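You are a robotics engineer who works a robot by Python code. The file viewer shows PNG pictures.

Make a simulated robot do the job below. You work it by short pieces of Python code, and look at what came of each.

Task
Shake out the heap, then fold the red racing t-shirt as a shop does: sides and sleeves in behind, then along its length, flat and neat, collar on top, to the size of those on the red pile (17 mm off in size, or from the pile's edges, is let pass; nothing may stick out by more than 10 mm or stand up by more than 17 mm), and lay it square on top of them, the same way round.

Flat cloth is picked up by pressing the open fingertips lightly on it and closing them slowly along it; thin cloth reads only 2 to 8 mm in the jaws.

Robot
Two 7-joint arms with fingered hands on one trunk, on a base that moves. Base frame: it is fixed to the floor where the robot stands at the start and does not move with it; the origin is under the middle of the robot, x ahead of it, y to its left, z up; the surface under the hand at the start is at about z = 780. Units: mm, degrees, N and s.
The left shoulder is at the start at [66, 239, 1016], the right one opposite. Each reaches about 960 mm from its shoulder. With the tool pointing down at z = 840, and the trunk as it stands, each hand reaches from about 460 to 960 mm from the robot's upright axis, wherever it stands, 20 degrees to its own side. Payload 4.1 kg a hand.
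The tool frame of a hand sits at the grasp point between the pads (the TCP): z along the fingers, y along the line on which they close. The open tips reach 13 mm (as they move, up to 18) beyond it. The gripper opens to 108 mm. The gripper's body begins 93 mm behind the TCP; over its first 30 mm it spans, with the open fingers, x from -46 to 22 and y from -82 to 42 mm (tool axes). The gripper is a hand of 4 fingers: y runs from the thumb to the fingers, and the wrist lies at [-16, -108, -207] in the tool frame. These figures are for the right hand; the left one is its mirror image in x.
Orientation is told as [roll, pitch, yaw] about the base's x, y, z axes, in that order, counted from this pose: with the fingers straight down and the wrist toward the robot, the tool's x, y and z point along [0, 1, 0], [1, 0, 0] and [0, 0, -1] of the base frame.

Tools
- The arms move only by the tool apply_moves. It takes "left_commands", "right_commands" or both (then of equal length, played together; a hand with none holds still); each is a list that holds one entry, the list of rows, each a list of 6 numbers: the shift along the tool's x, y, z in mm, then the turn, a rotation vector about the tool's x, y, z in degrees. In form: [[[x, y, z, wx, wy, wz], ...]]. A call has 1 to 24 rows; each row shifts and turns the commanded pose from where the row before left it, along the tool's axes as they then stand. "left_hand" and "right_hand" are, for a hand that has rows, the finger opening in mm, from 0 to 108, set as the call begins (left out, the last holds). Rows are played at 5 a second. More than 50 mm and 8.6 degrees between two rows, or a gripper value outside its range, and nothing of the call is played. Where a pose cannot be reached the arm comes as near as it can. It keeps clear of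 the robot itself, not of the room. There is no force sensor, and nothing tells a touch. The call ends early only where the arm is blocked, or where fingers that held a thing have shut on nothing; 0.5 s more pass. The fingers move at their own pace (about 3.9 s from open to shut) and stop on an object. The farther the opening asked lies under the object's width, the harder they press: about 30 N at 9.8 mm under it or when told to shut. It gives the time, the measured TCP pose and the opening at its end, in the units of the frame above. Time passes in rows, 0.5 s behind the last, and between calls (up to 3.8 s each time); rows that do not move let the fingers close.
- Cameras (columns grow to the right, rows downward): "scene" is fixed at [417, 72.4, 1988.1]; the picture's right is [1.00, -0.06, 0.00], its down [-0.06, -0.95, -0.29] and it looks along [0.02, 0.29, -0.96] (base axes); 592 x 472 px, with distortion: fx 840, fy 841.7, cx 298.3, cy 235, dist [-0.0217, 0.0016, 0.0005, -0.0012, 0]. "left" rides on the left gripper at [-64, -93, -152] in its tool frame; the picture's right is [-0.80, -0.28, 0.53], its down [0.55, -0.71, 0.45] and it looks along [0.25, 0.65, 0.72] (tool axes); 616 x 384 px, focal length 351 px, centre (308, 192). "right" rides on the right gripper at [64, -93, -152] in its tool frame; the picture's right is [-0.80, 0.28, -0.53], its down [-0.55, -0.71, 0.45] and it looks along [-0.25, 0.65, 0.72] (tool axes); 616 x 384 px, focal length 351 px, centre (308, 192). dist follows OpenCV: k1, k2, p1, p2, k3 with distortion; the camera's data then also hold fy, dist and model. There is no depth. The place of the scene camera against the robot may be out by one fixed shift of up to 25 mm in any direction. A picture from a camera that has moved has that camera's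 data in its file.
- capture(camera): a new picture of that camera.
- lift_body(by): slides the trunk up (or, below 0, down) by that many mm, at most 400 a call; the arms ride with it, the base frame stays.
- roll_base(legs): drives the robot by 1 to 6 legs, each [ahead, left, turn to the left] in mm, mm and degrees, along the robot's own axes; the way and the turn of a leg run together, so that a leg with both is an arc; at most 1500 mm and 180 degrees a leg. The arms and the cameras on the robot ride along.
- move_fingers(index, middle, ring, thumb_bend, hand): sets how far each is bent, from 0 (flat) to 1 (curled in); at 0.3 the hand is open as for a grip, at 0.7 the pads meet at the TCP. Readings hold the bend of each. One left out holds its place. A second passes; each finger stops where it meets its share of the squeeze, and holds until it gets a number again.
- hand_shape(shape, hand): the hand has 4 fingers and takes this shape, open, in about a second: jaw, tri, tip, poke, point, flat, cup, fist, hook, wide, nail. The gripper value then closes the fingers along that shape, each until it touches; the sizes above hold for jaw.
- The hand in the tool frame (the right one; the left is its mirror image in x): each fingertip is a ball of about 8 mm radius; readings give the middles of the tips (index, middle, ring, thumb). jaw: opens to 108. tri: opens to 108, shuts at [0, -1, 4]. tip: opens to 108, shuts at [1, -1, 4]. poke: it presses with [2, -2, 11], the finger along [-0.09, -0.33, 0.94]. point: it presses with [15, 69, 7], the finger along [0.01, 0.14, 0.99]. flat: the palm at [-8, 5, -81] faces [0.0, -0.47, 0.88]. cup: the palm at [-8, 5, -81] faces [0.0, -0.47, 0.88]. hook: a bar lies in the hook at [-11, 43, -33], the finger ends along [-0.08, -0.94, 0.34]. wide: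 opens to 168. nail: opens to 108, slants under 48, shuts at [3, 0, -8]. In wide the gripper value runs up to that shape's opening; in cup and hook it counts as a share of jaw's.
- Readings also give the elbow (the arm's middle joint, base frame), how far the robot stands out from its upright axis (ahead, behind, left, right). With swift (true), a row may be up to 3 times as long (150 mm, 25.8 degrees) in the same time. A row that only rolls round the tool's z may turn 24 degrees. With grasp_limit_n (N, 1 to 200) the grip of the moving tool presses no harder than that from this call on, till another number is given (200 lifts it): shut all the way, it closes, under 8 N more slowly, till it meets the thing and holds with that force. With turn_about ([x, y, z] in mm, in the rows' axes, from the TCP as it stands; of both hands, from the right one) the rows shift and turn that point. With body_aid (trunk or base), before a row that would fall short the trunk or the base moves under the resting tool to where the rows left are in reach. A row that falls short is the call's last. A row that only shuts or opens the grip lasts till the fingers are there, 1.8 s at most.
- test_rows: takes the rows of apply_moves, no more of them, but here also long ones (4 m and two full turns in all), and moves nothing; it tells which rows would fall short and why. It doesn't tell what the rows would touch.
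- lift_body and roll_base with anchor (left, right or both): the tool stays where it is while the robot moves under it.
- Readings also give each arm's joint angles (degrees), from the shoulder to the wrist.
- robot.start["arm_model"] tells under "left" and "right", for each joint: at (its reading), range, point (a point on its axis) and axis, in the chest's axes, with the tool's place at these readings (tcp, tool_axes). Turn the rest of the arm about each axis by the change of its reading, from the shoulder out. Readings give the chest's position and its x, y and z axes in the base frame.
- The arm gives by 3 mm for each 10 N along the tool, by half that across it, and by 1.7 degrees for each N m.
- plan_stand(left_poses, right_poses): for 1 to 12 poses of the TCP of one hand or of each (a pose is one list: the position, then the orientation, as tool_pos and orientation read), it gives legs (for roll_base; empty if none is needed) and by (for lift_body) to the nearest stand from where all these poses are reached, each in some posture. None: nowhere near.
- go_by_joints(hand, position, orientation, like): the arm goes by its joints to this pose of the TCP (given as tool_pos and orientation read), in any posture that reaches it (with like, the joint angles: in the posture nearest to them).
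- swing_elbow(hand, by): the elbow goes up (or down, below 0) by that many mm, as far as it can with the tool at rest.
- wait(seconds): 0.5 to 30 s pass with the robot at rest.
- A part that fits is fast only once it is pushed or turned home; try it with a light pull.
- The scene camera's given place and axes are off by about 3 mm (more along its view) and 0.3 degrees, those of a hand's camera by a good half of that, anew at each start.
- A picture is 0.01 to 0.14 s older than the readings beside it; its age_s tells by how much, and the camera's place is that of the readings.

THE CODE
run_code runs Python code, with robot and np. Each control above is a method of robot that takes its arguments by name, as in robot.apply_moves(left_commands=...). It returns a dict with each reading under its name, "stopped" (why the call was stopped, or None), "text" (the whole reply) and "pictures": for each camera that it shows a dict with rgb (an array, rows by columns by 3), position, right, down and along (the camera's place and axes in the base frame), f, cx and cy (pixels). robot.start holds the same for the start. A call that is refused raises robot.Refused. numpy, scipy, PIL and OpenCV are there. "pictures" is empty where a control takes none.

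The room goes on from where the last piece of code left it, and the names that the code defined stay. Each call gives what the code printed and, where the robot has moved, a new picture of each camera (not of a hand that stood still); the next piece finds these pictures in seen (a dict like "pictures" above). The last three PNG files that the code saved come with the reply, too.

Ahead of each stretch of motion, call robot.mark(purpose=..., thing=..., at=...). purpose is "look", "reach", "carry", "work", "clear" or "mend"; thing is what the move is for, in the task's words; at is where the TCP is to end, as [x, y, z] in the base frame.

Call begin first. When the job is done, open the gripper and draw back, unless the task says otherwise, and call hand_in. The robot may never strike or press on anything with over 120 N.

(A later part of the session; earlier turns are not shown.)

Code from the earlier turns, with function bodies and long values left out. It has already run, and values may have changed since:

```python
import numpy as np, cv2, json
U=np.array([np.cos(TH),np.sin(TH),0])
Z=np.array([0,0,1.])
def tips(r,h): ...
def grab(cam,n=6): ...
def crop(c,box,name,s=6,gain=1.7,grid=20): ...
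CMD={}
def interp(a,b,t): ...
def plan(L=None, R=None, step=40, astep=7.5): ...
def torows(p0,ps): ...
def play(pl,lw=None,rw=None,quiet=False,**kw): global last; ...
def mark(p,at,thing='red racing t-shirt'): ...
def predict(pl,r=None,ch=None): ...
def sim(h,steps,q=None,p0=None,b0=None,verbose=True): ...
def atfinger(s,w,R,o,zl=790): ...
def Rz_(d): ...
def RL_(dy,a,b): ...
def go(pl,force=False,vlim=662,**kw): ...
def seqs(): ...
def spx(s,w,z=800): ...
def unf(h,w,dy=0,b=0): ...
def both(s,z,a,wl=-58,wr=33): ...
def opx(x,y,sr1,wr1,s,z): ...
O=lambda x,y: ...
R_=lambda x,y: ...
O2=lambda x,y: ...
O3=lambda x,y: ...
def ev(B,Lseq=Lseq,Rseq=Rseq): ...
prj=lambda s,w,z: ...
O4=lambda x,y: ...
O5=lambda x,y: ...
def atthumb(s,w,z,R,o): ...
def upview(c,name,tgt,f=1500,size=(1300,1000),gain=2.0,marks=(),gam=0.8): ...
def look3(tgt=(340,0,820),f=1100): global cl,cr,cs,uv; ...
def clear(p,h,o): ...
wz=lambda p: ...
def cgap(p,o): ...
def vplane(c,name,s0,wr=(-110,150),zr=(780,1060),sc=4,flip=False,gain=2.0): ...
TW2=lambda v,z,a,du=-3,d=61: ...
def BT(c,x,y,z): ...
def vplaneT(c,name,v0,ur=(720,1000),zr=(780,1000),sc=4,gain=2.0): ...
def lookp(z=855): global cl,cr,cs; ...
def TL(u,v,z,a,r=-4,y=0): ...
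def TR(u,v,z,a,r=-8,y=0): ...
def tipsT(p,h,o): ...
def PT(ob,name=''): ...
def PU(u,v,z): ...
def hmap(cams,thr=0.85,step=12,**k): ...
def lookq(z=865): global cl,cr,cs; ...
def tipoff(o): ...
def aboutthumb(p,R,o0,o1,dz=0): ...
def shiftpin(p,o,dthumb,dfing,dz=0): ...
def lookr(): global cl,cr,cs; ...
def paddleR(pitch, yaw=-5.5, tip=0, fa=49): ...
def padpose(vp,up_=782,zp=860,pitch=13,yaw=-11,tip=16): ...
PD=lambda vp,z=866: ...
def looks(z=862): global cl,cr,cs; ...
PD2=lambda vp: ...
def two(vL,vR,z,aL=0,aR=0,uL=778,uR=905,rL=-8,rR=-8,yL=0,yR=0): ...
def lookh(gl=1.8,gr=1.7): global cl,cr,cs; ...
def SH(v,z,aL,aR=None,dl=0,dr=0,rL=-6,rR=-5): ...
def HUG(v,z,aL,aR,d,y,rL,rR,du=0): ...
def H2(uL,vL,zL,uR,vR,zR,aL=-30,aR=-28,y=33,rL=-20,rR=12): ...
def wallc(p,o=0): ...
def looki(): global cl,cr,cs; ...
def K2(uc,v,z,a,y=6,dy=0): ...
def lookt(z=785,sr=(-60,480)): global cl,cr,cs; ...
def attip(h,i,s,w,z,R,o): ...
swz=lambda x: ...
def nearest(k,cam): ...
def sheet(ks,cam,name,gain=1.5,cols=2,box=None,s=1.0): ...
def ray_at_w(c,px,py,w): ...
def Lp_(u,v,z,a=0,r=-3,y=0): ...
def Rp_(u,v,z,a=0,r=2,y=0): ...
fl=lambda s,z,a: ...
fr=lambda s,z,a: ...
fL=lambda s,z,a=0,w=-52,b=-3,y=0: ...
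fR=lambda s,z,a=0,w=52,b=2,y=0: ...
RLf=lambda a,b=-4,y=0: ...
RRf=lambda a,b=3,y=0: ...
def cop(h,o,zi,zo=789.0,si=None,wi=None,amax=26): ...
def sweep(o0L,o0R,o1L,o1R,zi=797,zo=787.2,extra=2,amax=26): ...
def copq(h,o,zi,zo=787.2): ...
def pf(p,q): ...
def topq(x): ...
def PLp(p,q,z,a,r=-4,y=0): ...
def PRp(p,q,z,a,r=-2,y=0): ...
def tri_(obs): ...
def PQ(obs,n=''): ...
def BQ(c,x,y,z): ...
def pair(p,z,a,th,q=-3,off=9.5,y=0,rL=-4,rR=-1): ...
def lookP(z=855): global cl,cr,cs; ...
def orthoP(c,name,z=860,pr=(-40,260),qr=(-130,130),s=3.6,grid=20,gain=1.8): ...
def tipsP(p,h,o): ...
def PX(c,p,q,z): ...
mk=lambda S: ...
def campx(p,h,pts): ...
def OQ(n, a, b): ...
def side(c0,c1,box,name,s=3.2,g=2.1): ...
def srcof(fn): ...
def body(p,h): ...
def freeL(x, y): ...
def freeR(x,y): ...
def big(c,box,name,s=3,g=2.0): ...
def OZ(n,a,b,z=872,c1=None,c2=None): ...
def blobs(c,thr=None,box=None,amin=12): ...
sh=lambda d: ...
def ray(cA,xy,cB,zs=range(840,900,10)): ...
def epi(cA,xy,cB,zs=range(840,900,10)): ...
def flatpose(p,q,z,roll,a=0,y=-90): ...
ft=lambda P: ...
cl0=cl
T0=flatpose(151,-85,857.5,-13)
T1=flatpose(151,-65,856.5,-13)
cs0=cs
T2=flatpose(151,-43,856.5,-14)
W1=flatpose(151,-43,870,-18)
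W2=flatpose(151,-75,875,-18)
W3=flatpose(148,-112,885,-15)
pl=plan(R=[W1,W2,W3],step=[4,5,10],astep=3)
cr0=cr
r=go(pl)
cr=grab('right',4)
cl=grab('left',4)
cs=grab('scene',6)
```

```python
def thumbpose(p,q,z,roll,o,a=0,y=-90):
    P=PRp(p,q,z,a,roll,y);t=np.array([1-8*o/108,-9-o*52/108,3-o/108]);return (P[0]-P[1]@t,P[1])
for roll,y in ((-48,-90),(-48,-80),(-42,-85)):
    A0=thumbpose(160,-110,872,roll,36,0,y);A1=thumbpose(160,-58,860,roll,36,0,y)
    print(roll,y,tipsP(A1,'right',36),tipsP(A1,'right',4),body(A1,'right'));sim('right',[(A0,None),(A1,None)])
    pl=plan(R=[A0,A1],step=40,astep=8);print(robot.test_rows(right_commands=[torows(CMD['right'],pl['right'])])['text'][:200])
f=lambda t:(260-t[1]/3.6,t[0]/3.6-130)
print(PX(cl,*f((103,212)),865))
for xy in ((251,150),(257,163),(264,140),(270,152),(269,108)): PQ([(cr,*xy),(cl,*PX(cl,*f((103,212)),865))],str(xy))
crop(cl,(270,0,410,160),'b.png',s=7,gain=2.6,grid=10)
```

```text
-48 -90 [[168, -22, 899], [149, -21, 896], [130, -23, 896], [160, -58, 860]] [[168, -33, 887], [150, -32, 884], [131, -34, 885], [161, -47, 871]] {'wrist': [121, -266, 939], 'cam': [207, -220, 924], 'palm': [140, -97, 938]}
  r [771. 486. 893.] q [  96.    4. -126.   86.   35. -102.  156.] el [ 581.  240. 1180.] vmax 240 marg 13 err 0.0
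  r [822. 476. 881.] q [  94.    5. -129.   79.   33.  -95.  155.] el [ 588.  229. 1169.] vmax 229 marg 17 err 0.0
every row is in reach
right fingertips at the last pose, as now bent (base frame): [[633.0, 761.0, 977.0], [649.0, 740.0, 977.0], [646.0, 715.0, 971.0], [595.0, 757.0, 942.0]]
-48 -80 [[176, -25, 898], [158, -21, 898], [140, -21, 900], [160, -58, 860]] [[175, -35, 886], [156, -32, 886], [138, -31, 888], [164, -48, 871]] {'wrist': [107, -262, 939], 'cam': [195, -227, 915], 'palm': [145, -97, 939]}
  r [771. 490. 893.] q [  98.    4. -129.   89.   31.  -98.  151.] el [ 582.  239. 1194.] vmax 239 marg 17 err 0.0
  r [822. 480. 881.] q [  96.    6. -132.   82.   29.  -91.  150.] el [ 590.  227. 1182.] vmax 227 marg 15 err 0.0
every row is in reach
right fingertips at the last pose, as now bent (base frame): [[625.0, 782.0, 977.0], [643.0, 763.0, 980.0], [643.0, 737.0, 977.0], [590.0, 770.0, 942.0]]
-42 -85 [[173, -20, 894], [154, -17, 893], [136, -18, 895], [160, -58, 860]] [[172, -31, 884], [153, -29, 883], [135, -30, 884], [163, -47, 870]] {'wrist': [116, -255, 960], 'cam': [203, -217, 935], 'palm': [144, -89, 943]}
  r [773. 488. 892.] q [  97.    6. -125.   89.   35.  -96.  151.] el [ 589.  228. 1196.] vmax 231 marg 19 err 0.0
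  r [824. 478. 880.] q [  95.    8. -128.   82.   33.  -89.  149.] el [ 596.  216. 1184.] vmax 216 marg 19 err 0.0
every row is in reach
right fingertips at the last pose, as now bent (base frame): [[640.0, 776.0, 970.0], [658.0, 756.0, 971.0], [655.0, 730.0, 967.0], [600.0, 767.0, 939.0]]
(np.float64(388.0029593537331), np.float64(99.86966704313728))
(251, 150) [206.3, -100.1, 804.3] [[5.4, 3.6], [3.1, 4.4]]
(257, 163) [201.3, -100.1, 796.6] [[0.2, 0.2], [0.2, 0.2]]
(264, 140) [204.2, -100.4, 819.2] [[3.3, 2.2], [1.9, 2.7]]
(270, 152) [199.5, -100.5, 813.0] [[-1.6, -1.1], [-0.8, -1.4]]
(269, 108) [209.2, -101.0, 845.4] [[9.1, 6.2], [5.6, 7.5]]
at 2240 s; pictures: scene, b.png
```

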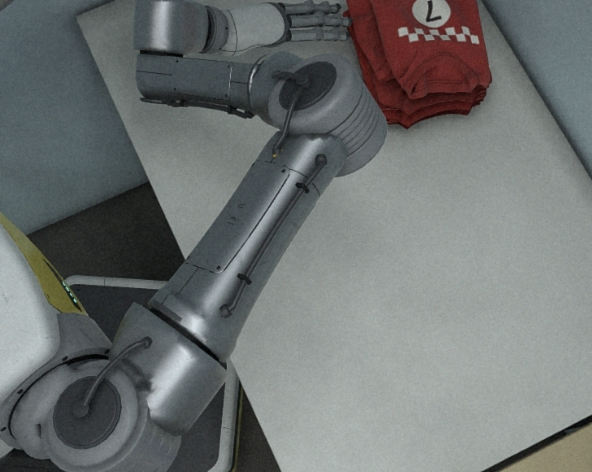

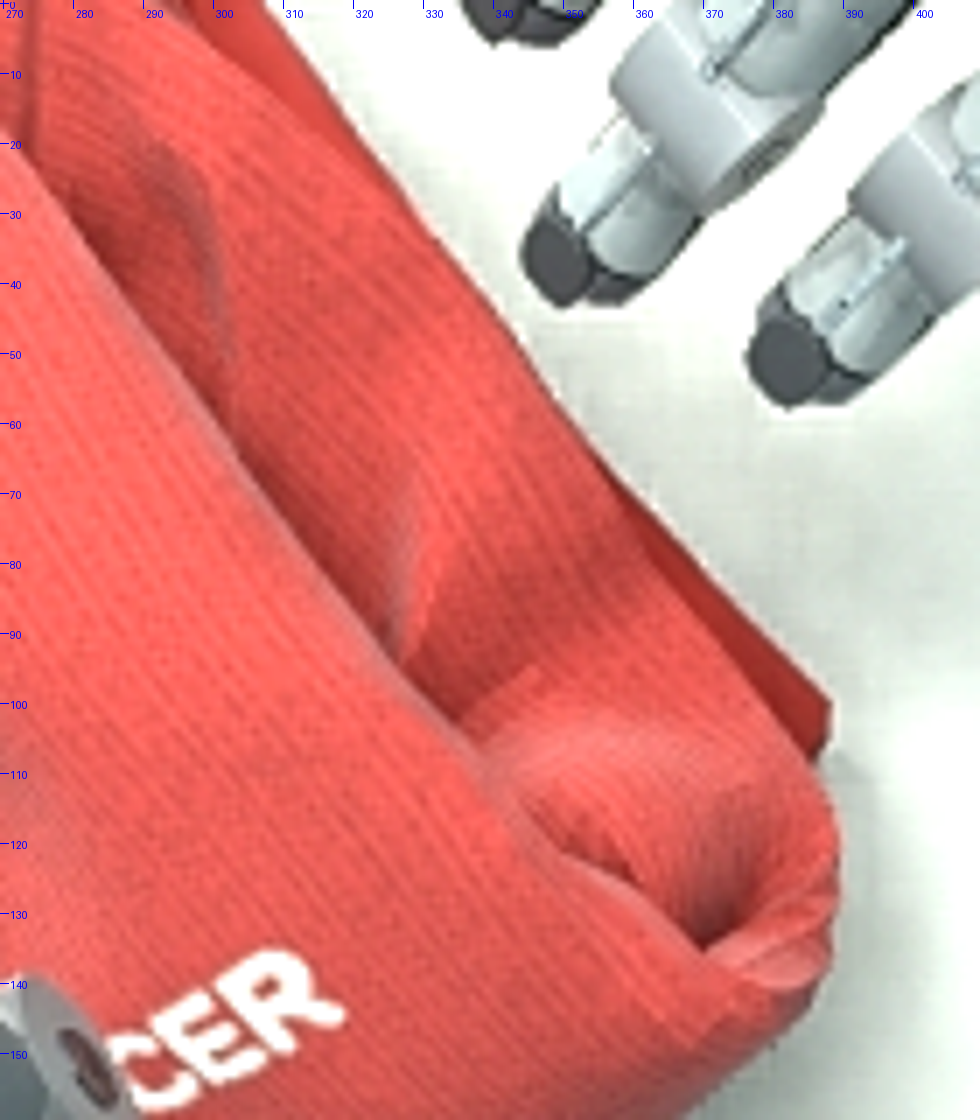

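```python
A0=thumbpose(161,-112,874,-48,38,0,-88);Am=thumbpose(161,-82,863,-48,38,0,-88);A1=thumbpose(161,-58,859,-48,38,0,-88)
mark('reach',A1)
r=robot.hand_shape(shape='jaw',hand='right');last=r
c0=CMD['right']
mid=interp(c0,A0,0.5);mid=(mid[0]+Z*12-U*12,mid[1])
pl=plan(R=[mid,A0,Am,A1],step=[9,9,7,5],astep=4);predict(pl)
for i in (0,4,8,12,len(pl['right'])-1): print(i,tipsP(pl['right'][i],'right',max(38,108-5.5*i)))
r=go(pl,rw=38)
print(r['right_fingertips'],[topq(x) for x in tips(r,'right')])
cl0=cl;cr=grab('right',4);cl=grab('left',4);cs=grab('scene',6)
big(cr,(100,80,460,384),'a.png',s=3.2);side(cl0,cl,(200,0,440,190),'b.png',s=3.1,g=2.4)
```

```text
right q [  95.    4. -130.   80.   33.  -94.  154.] elbow [ 590.  229. 1171.] vmax 241.0 zmin 1171.0 err 0.0
0 [[169, -152, 856], [150, -151, 856], [132, -152, 858], [154, -269, 822]]
4 [[169, -140, 881], [150, -138, 880], [131, -140, 882], [155, -231, 839]]
8 [[168, -125, 899], [149, -124, 898], [131, -125, 900], [156, -192, 856]]
12 [[169, -104, 904], [150, -102, 903], [132, -104, 904], [159, -148, 867]]
26 [[170, -21, 899], [152, -20, 897], [133, -21, 898], [161, -58, 859]]
t=2247.0 stopped=None
 left: uvz=[ 854.3  556.6 1003.8] rpy_t=[  7.7  46.6 -97.8] w=39.2 q=[98.7, 21.7, -99.2, 28.7, -72.4, 80.2, 86.0] el=[ 505.  561. 1245.]
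 right: uvz=[822.7 477.1 882.2] rpy_t=[  9.8 -47.  -13.6] w=36.7 q=[86.8, 8.7, -118.3, 78.5, 20.5, -98.9, 144.0] el=[ 603.  194. 1132.]
 base uv=[110. 224.] hd=16.2 chest z=1170.8
 err {'right': [0.2, -0.5, 1.2]}
[[7.4, 27.3, 5.6], [-10.1, 27.6, 3.7], [-26.6, 27.3, 0.5], [-2.1, -27.1, 3.2]] [[168.5, -19.2, 899.3], [150.9, -19.0, 898.7], [134.1, -20.2, 898.7], [160.4, -57.2, 860.0]]
at 2247 s; pictures: scene, right, a.png, b.png
```

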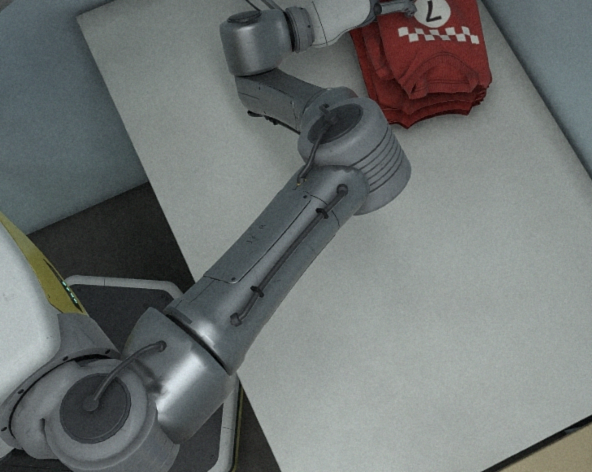

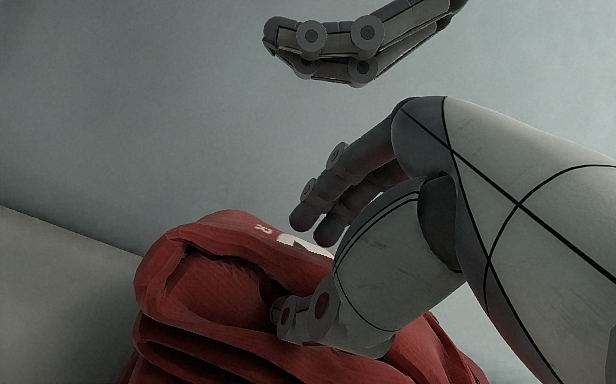

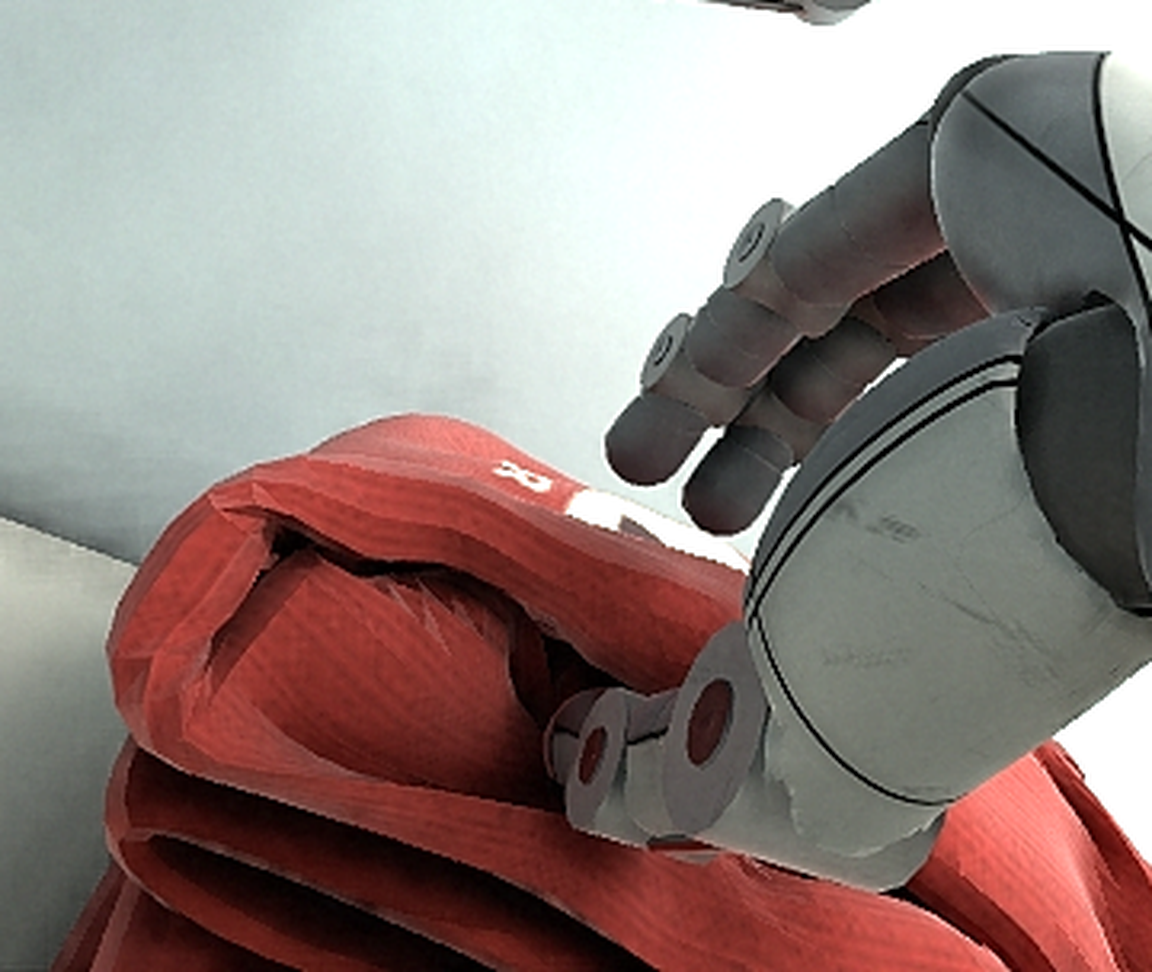

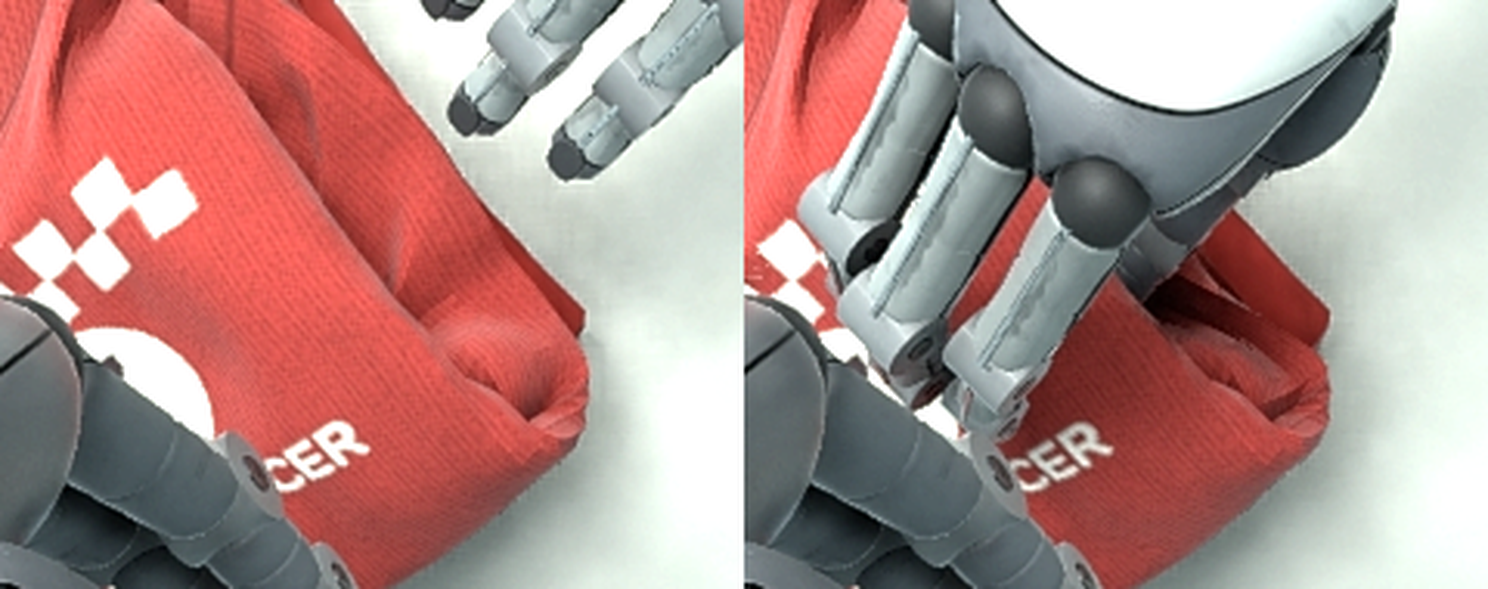

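```python
c=CMD['right']
mark('reach',c)
r=play({'right':[c]*3},rw=0,grasp_limit_n=12)
print(r['right_fingertips'],[topq(x) for x in tips(r,'right')])
cr0=cr;cl0=cl;cr=grab('right',4);cl=grab('left',4);cs0=cs;cs=grab('scene',6)
side(cr0,cr,(120,170,380,384),'a.png',s=2.9,g=2.0);side(cl0,cl,(200,0,440,190),'b.png',s=3.1,g=2.4)
```

```text
t=2249.9 stopped=None
 left: uvz=[ 854.3  556.5 1003.9] rpy_t=[  7.7  46.6 -97.8] w=39.2 q=[98.7, 21.7, -99.2, 28.7, -72.4, 80.3, 86.0] el=[ 505.  561. 1245.]
 right: uvz=[822.6 477.2 882.4] rpy_t=[  9.8 -47.  -13.6] w=0.0 q=[86.8, 8.7, -118.3, 78.6, 20.5, -98.9, 144.1] el=[ 603.  194. 1132.]
 base uv=[110. 224.] hd=16.2 chest z=1170.8
 err {'right': [0.0, -0.4, 1.4]}
[[8.3, 3.3, 4.8], [-9.2, 6.2, 5.9], [-27.2, 1.2, 0.6], [0.5, -14.2, 5.4]] [[170.0, -36.4, 882.6], [152.8, -32.2, 881.9], [134.4, -38.0, 879.7], [162.9, -47.3, 868.4]]
at 2255 s; pictures: scene, right, a.png, b.png
```

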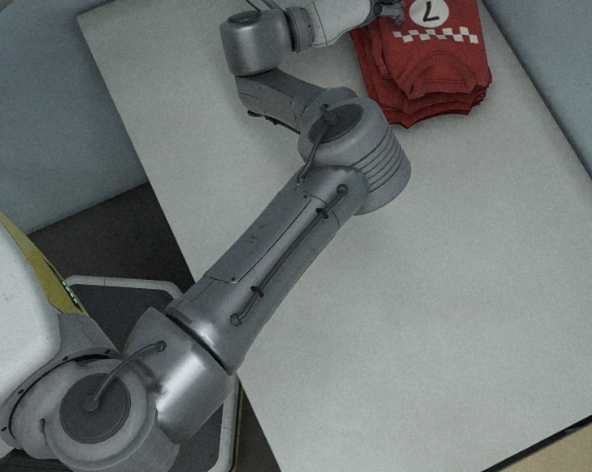

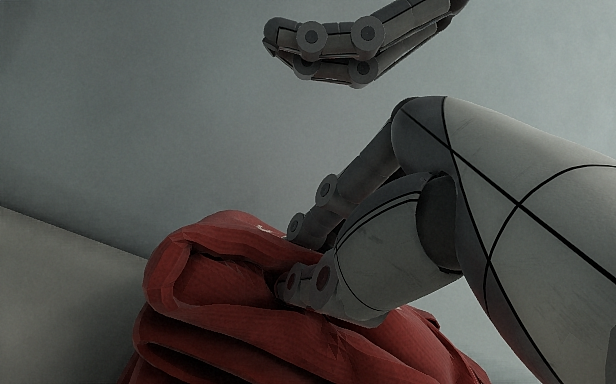

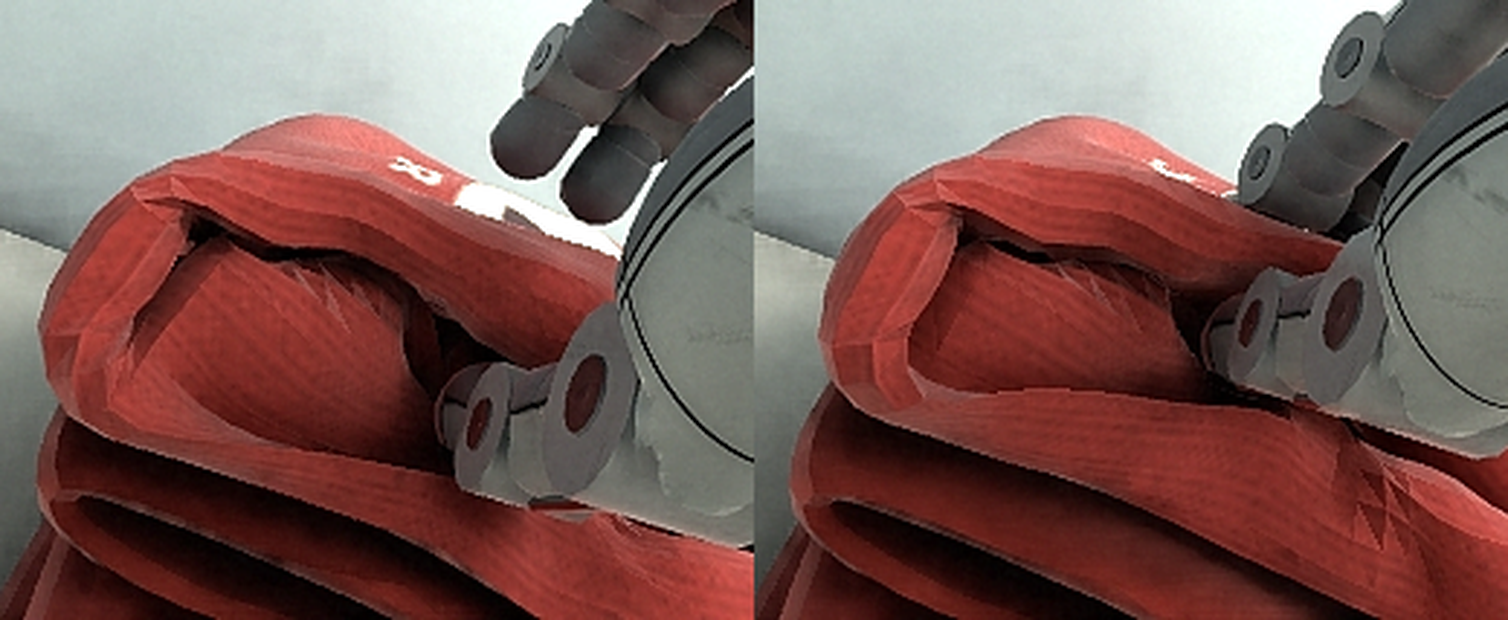

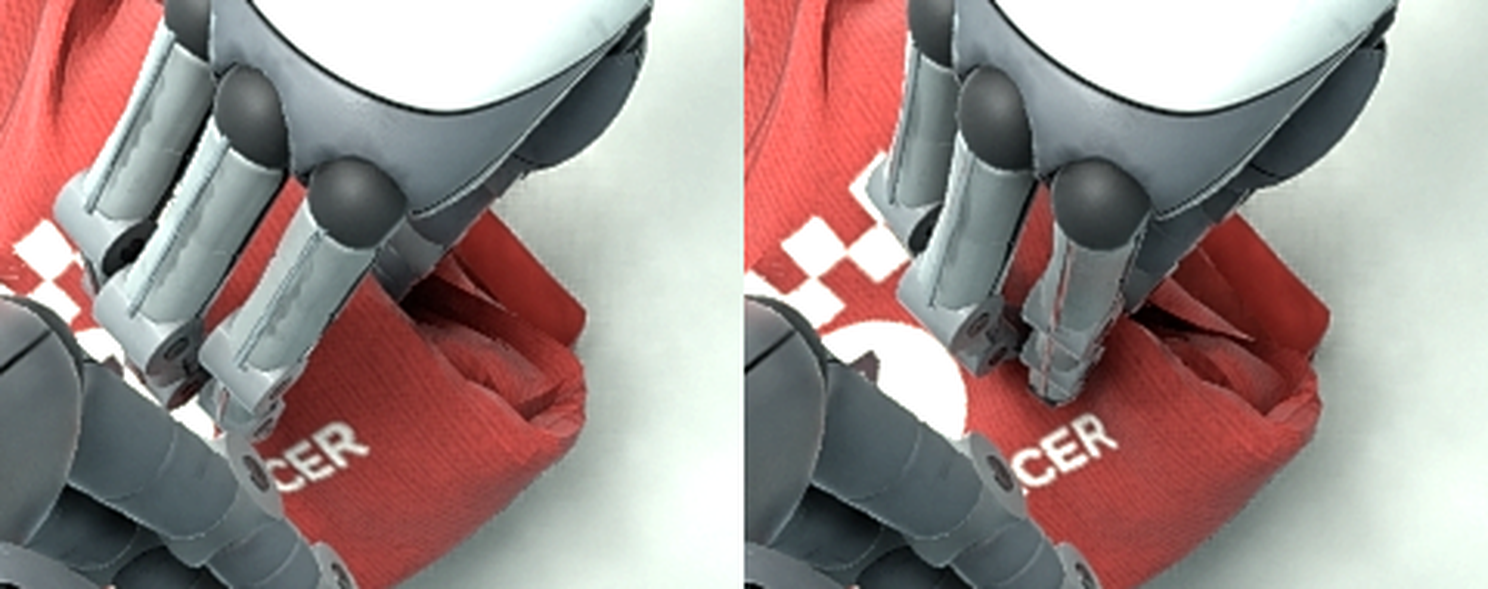

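```python
c=CMD['right'];p0=topq(c[0]);print(p0)
H1=PRp(p0[0]+1,p0[1]-1,p0[2]+12,0,-50,-88);H2=PRp(p0[0]+2,p0[1]-9,p0[2]+14,0,-50,-88)
mark('work',H2)
r=go(plan(R=[H1,H2],step=4,astep=3))
print(r['right_fingertips'])
cr0=cr;cl0=cl;cr=grab('right',4);cl=grab('left',4);cs=grab('scene',6)
side(cr0,cr,(120,170,380,384),'a.png',s=2.9,g=2.0);side(cl0,cl,(200,0,440,190),'b.png',s=3.1,g=2.4);side(cs0,cs,(340,0,510,140),'c.png',s=4.2,g=1.7)
```

```text
[161.7, -41.6, 881.0]
t=2257.3 stopped=None
 left: uvz=[ 854.4  556.6 1004.1] rpy_t=[  7.7  46.6 -97.8] w=39.2 q=[98.7, 21.7, -99.2, 28.7, -72.4, 80.2, 86.0] el=[ 505.  561. 1246.]
 right: uvz=[814.4 481.1 896.8] rpy_t=[ 10.4 -49.1 -13.8] w=0.0 q=[88.0, 8.3, -118.6, 80.0, 20.2, -101.5, 144.5] el=[ 601.  199. 1139.]
 base uv=[110. 224.] hd=16.2 chest z=1171.4
 err {'right': [0.4, -0.2, 1.8]}
[[8.3, 3.3, 4.8], [-9.2, 6.2, 5.9], [-27.2, 1.2, 0.6], [0.5, -14.2, 5.4]]
at 2258 s; pictures: scene, right, a.png, b.png, c.png
```

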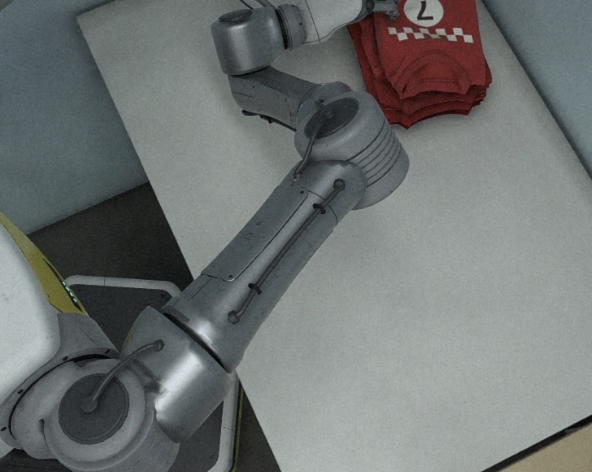

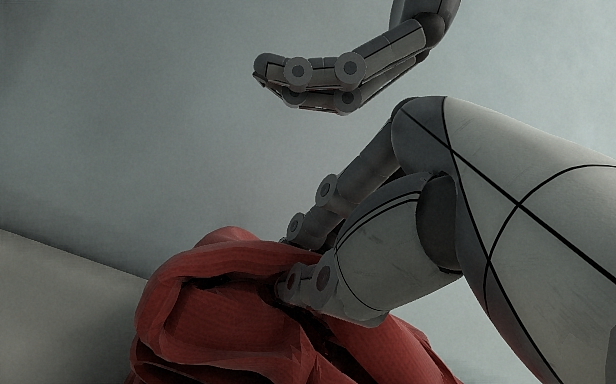

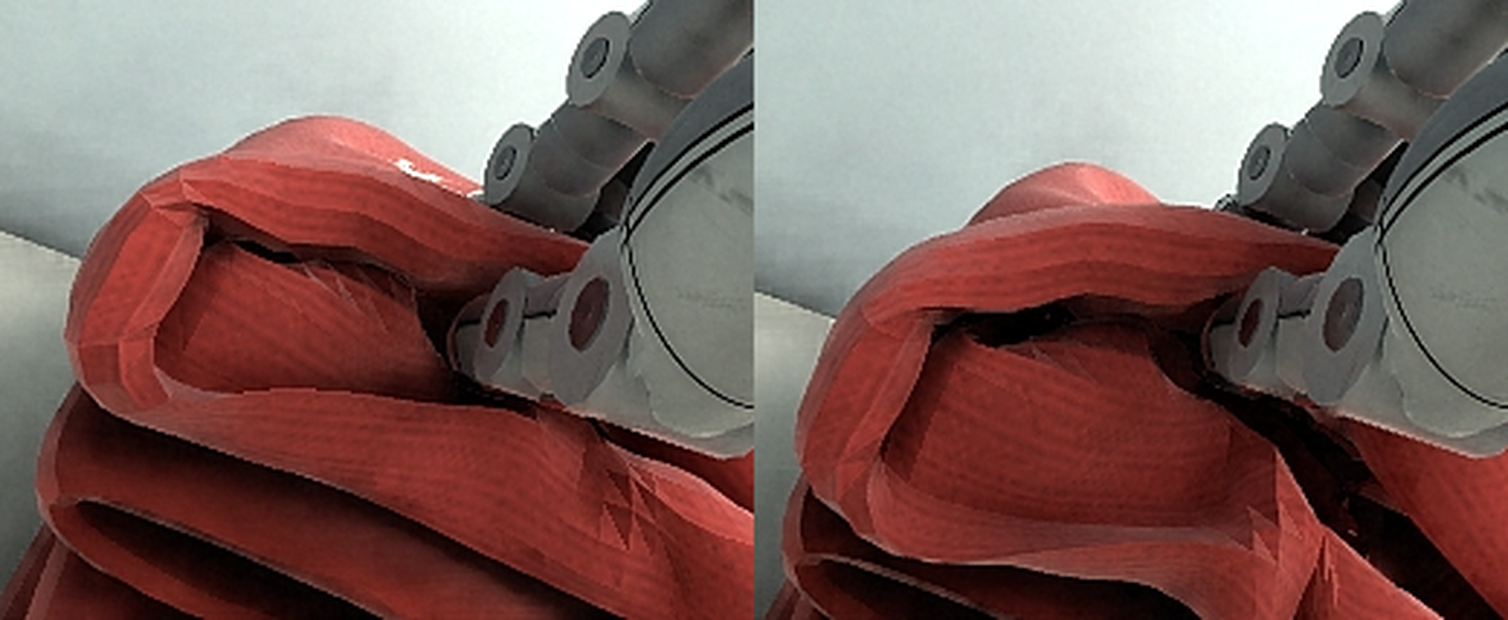

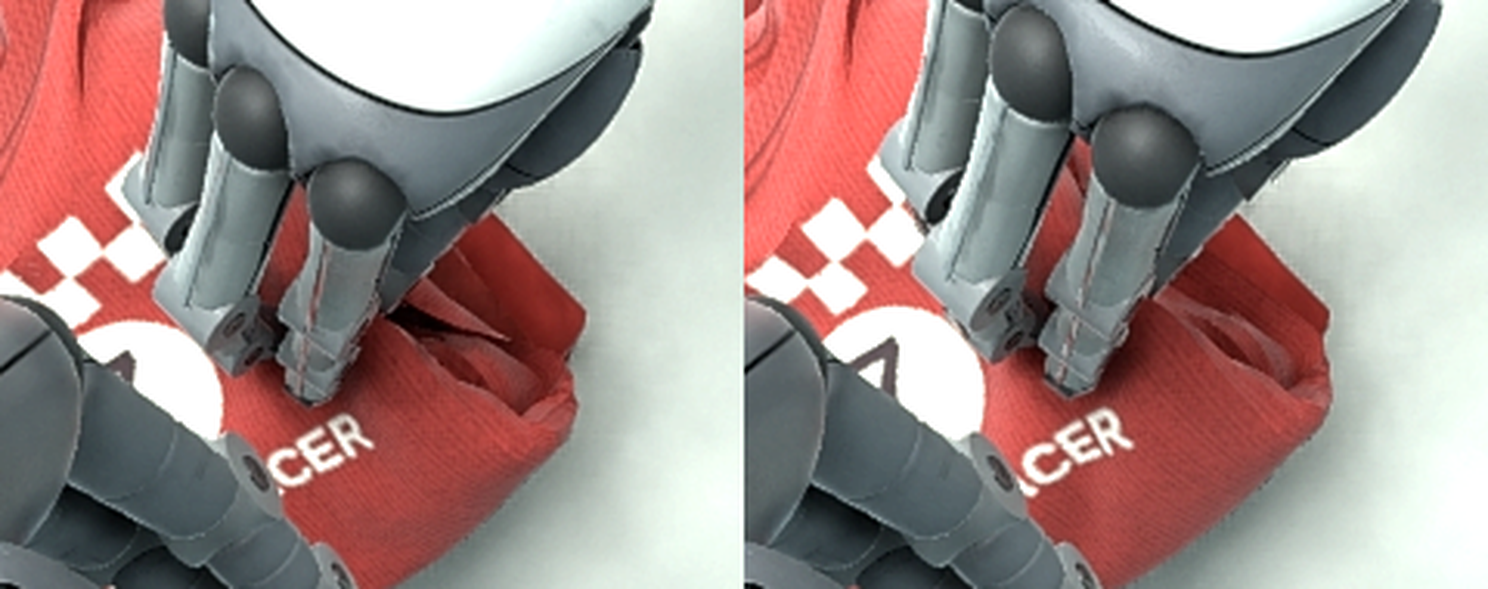

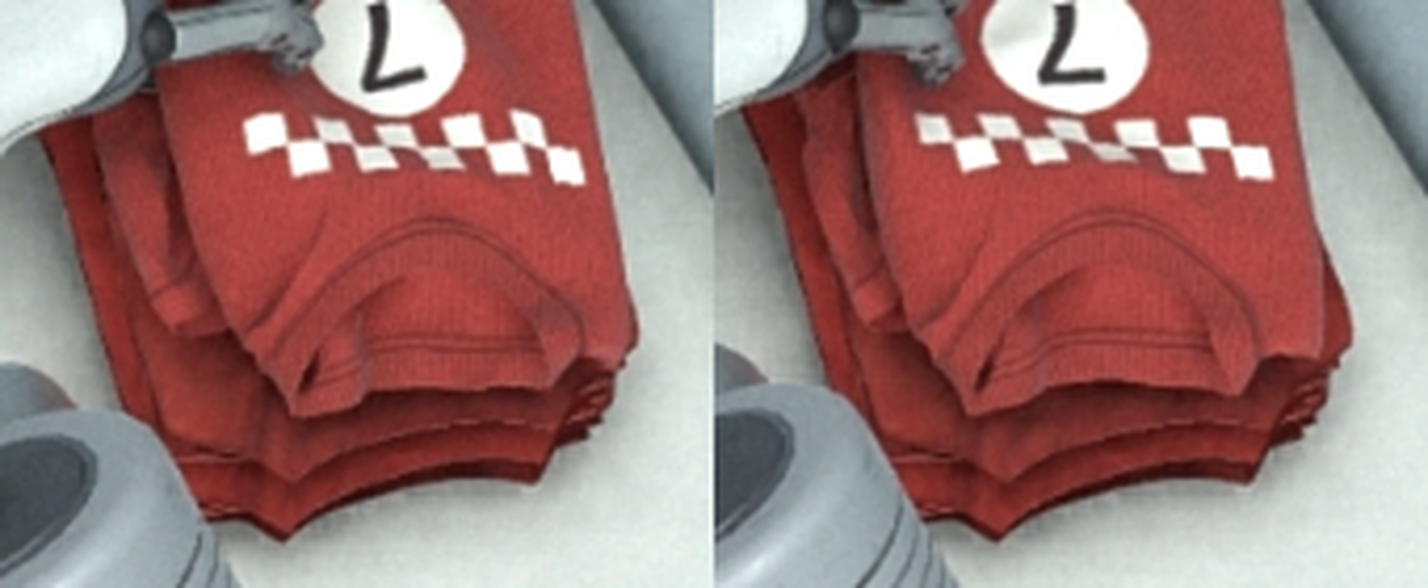

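```python
H3=PRp(p0[0]+7,p0[1]-19,p0[2]+14,0,-50,-88)
mark('work',H3)
r=go(plan(R=[H3],step=4,astep=3))
cr0=cr;cl0=cl;cr=grab('right',4);cl=grab('left',4);cs=grab('scene',6)
side(cr0,cr,(120,170,380,384),'a.png',s=2.9,g=2.0);orthoP(cl,'b.png',z=865,gain=2.4);orthoP(cs,'c.png',z=868)
```

```text
t=2258.8 stopped=None
 left: uvz=[ 854.3  556.6 1003.8] rpy_t=[  7.6  46.6 -97.8] w=39.2 q=[98.6, 21.7, -99.2, 28.7, -72.4, 80.2, 86.0] el=[ 505.  561. 1246.]
 right: uvz=[805.4 487.1 896.6] rpy_t=[ 10.3 -49.1 -13.8] w=0.0 q=[87.8, 7.3, -118.0, 80.0, 20.5, -102.6, 144.2] el=[ 598.  204. 1137.]
 base uv=[110. 224.] hd=16.2 chest z=1171.4
 err {'right': [0.2, -1.1, 1.6]}
at 2261 s; pictures: scene, right, a.png, b.png, c.png
```

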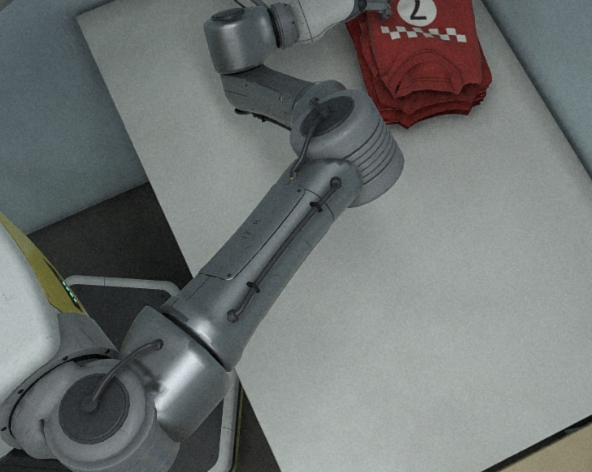

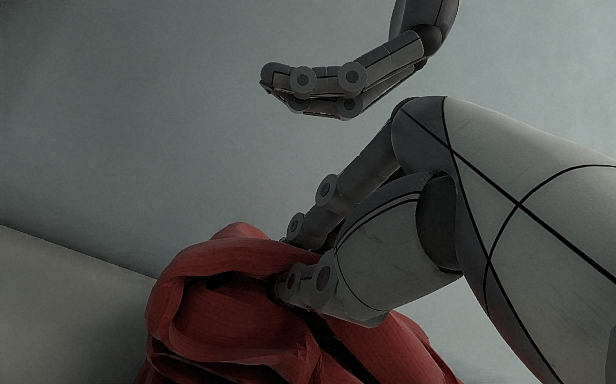

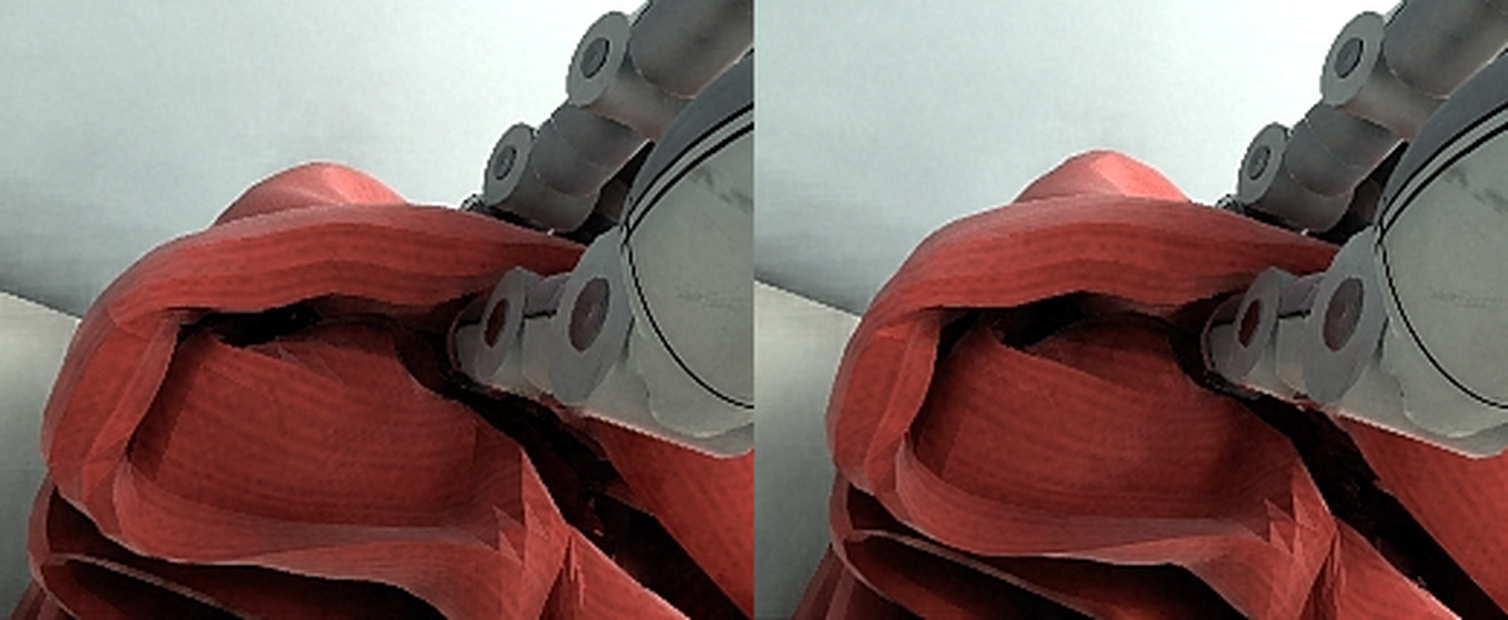

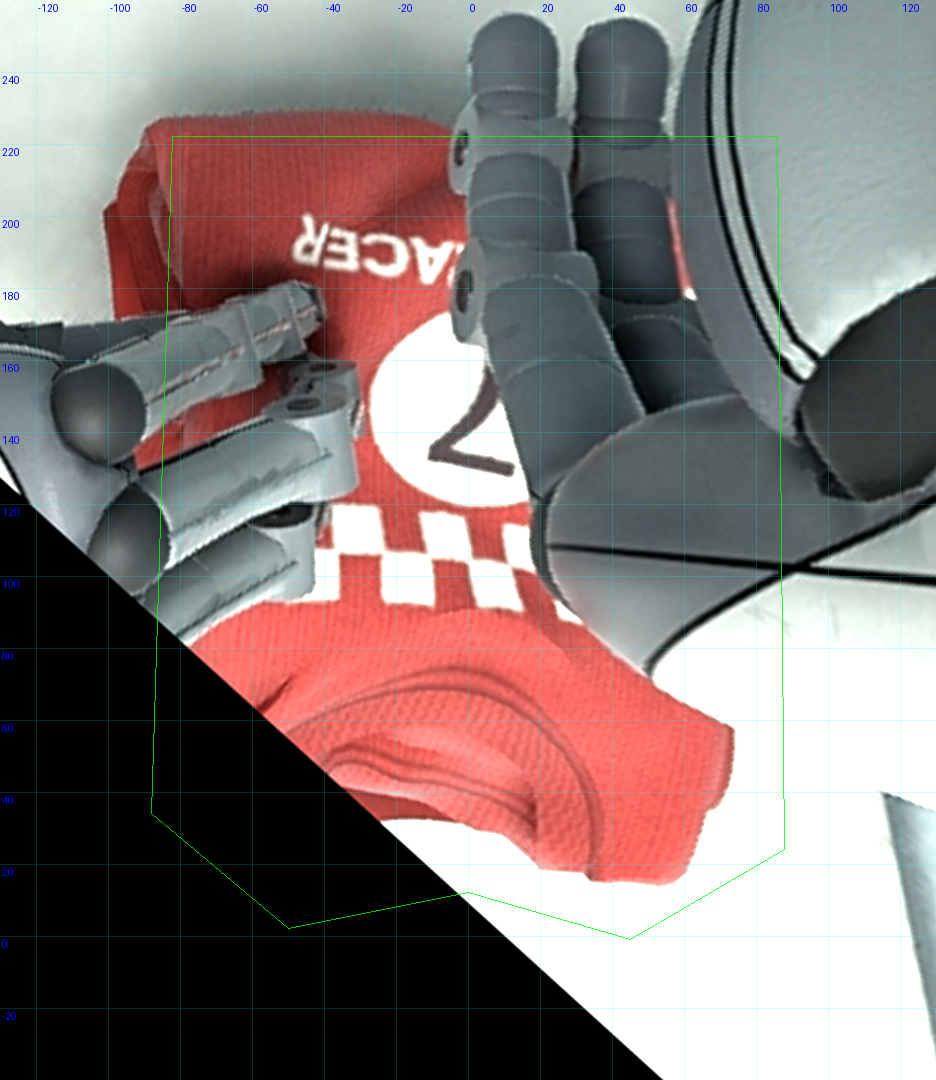

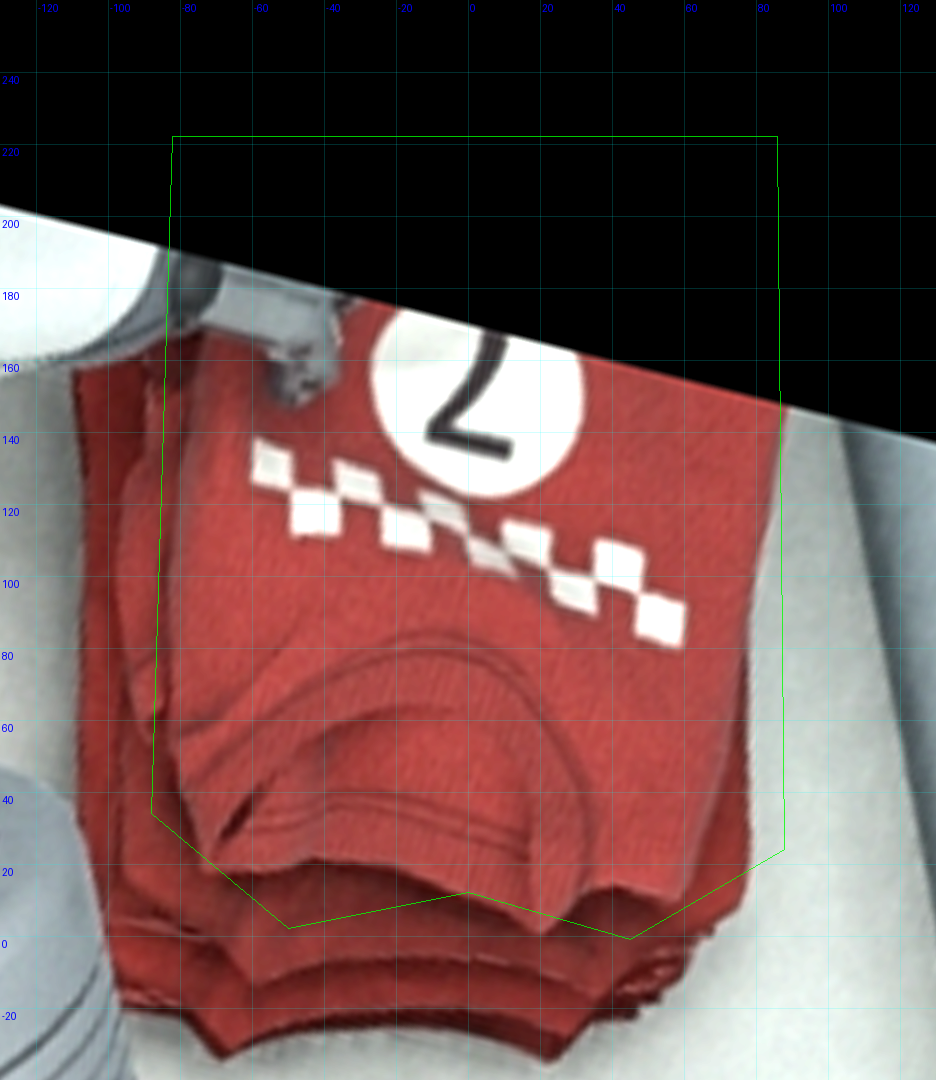

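```python
H4=PRp(158,-62,893,0,-52,-91);H5=PRp(157,-63,877,0,-56,-91)
print(tipsP(H5,'right',4),body(H5,'right'))
pl=plan(R=[H4,H5],step=4,astep=3);predict(pl)
mark('work',H5)
r=go(pl)
cr0=cr;cl0=cl;cr=grab('right',4);cl=grab('left',4);cs=grab('scene',6)
side(cr0,cr,(120,170,380,384),'a.png',s=2.9,g=2.0);orthoP(cl,'b.png',z=865,gain=2.4);orthoP(cs,'c.png',z=868)
```

```text
[[166, -55, 884], [147, -53, 881], [128, -55, 880], [159, -67, 867]] {'wrist': [119, -293, 902], 'cam': [205, -245, 898], 'palm': [136, -126, 925]}
right q [  84.    4. -122.   75.   17. -106.  149.] elbow [ 591.  211. 1103.] vmax 211.0 zmin 1103.0 err 0.0
t=2262.8 stopped=None
 left: uvz=[ 854.4  556.5 1003.9] rpy_t=[  7.7  46.6 -97.8] w=39.2 q=[98.7, 21.7, -99.2, 28.6, -72.3, 80.3, 86.0] el=[ 505.  561. 1245.]
 right: uvz=[800.3 476.5 878.6] rpy_t=[ 16.9 -54.2 -20.8] w=0.0 q=[81.5, 5.8, -117.4, 75.4, 12.4, -107.9, 145.7] el=[ 591.  199. 1092.]
 base uv=[110. 224.] hd=16.2 chest z=1170.6
 err {'right': [-0.3, -0.6, 1.6]}
at 2271 s; pictures: scene, right, a.png, b.png, c.png
```

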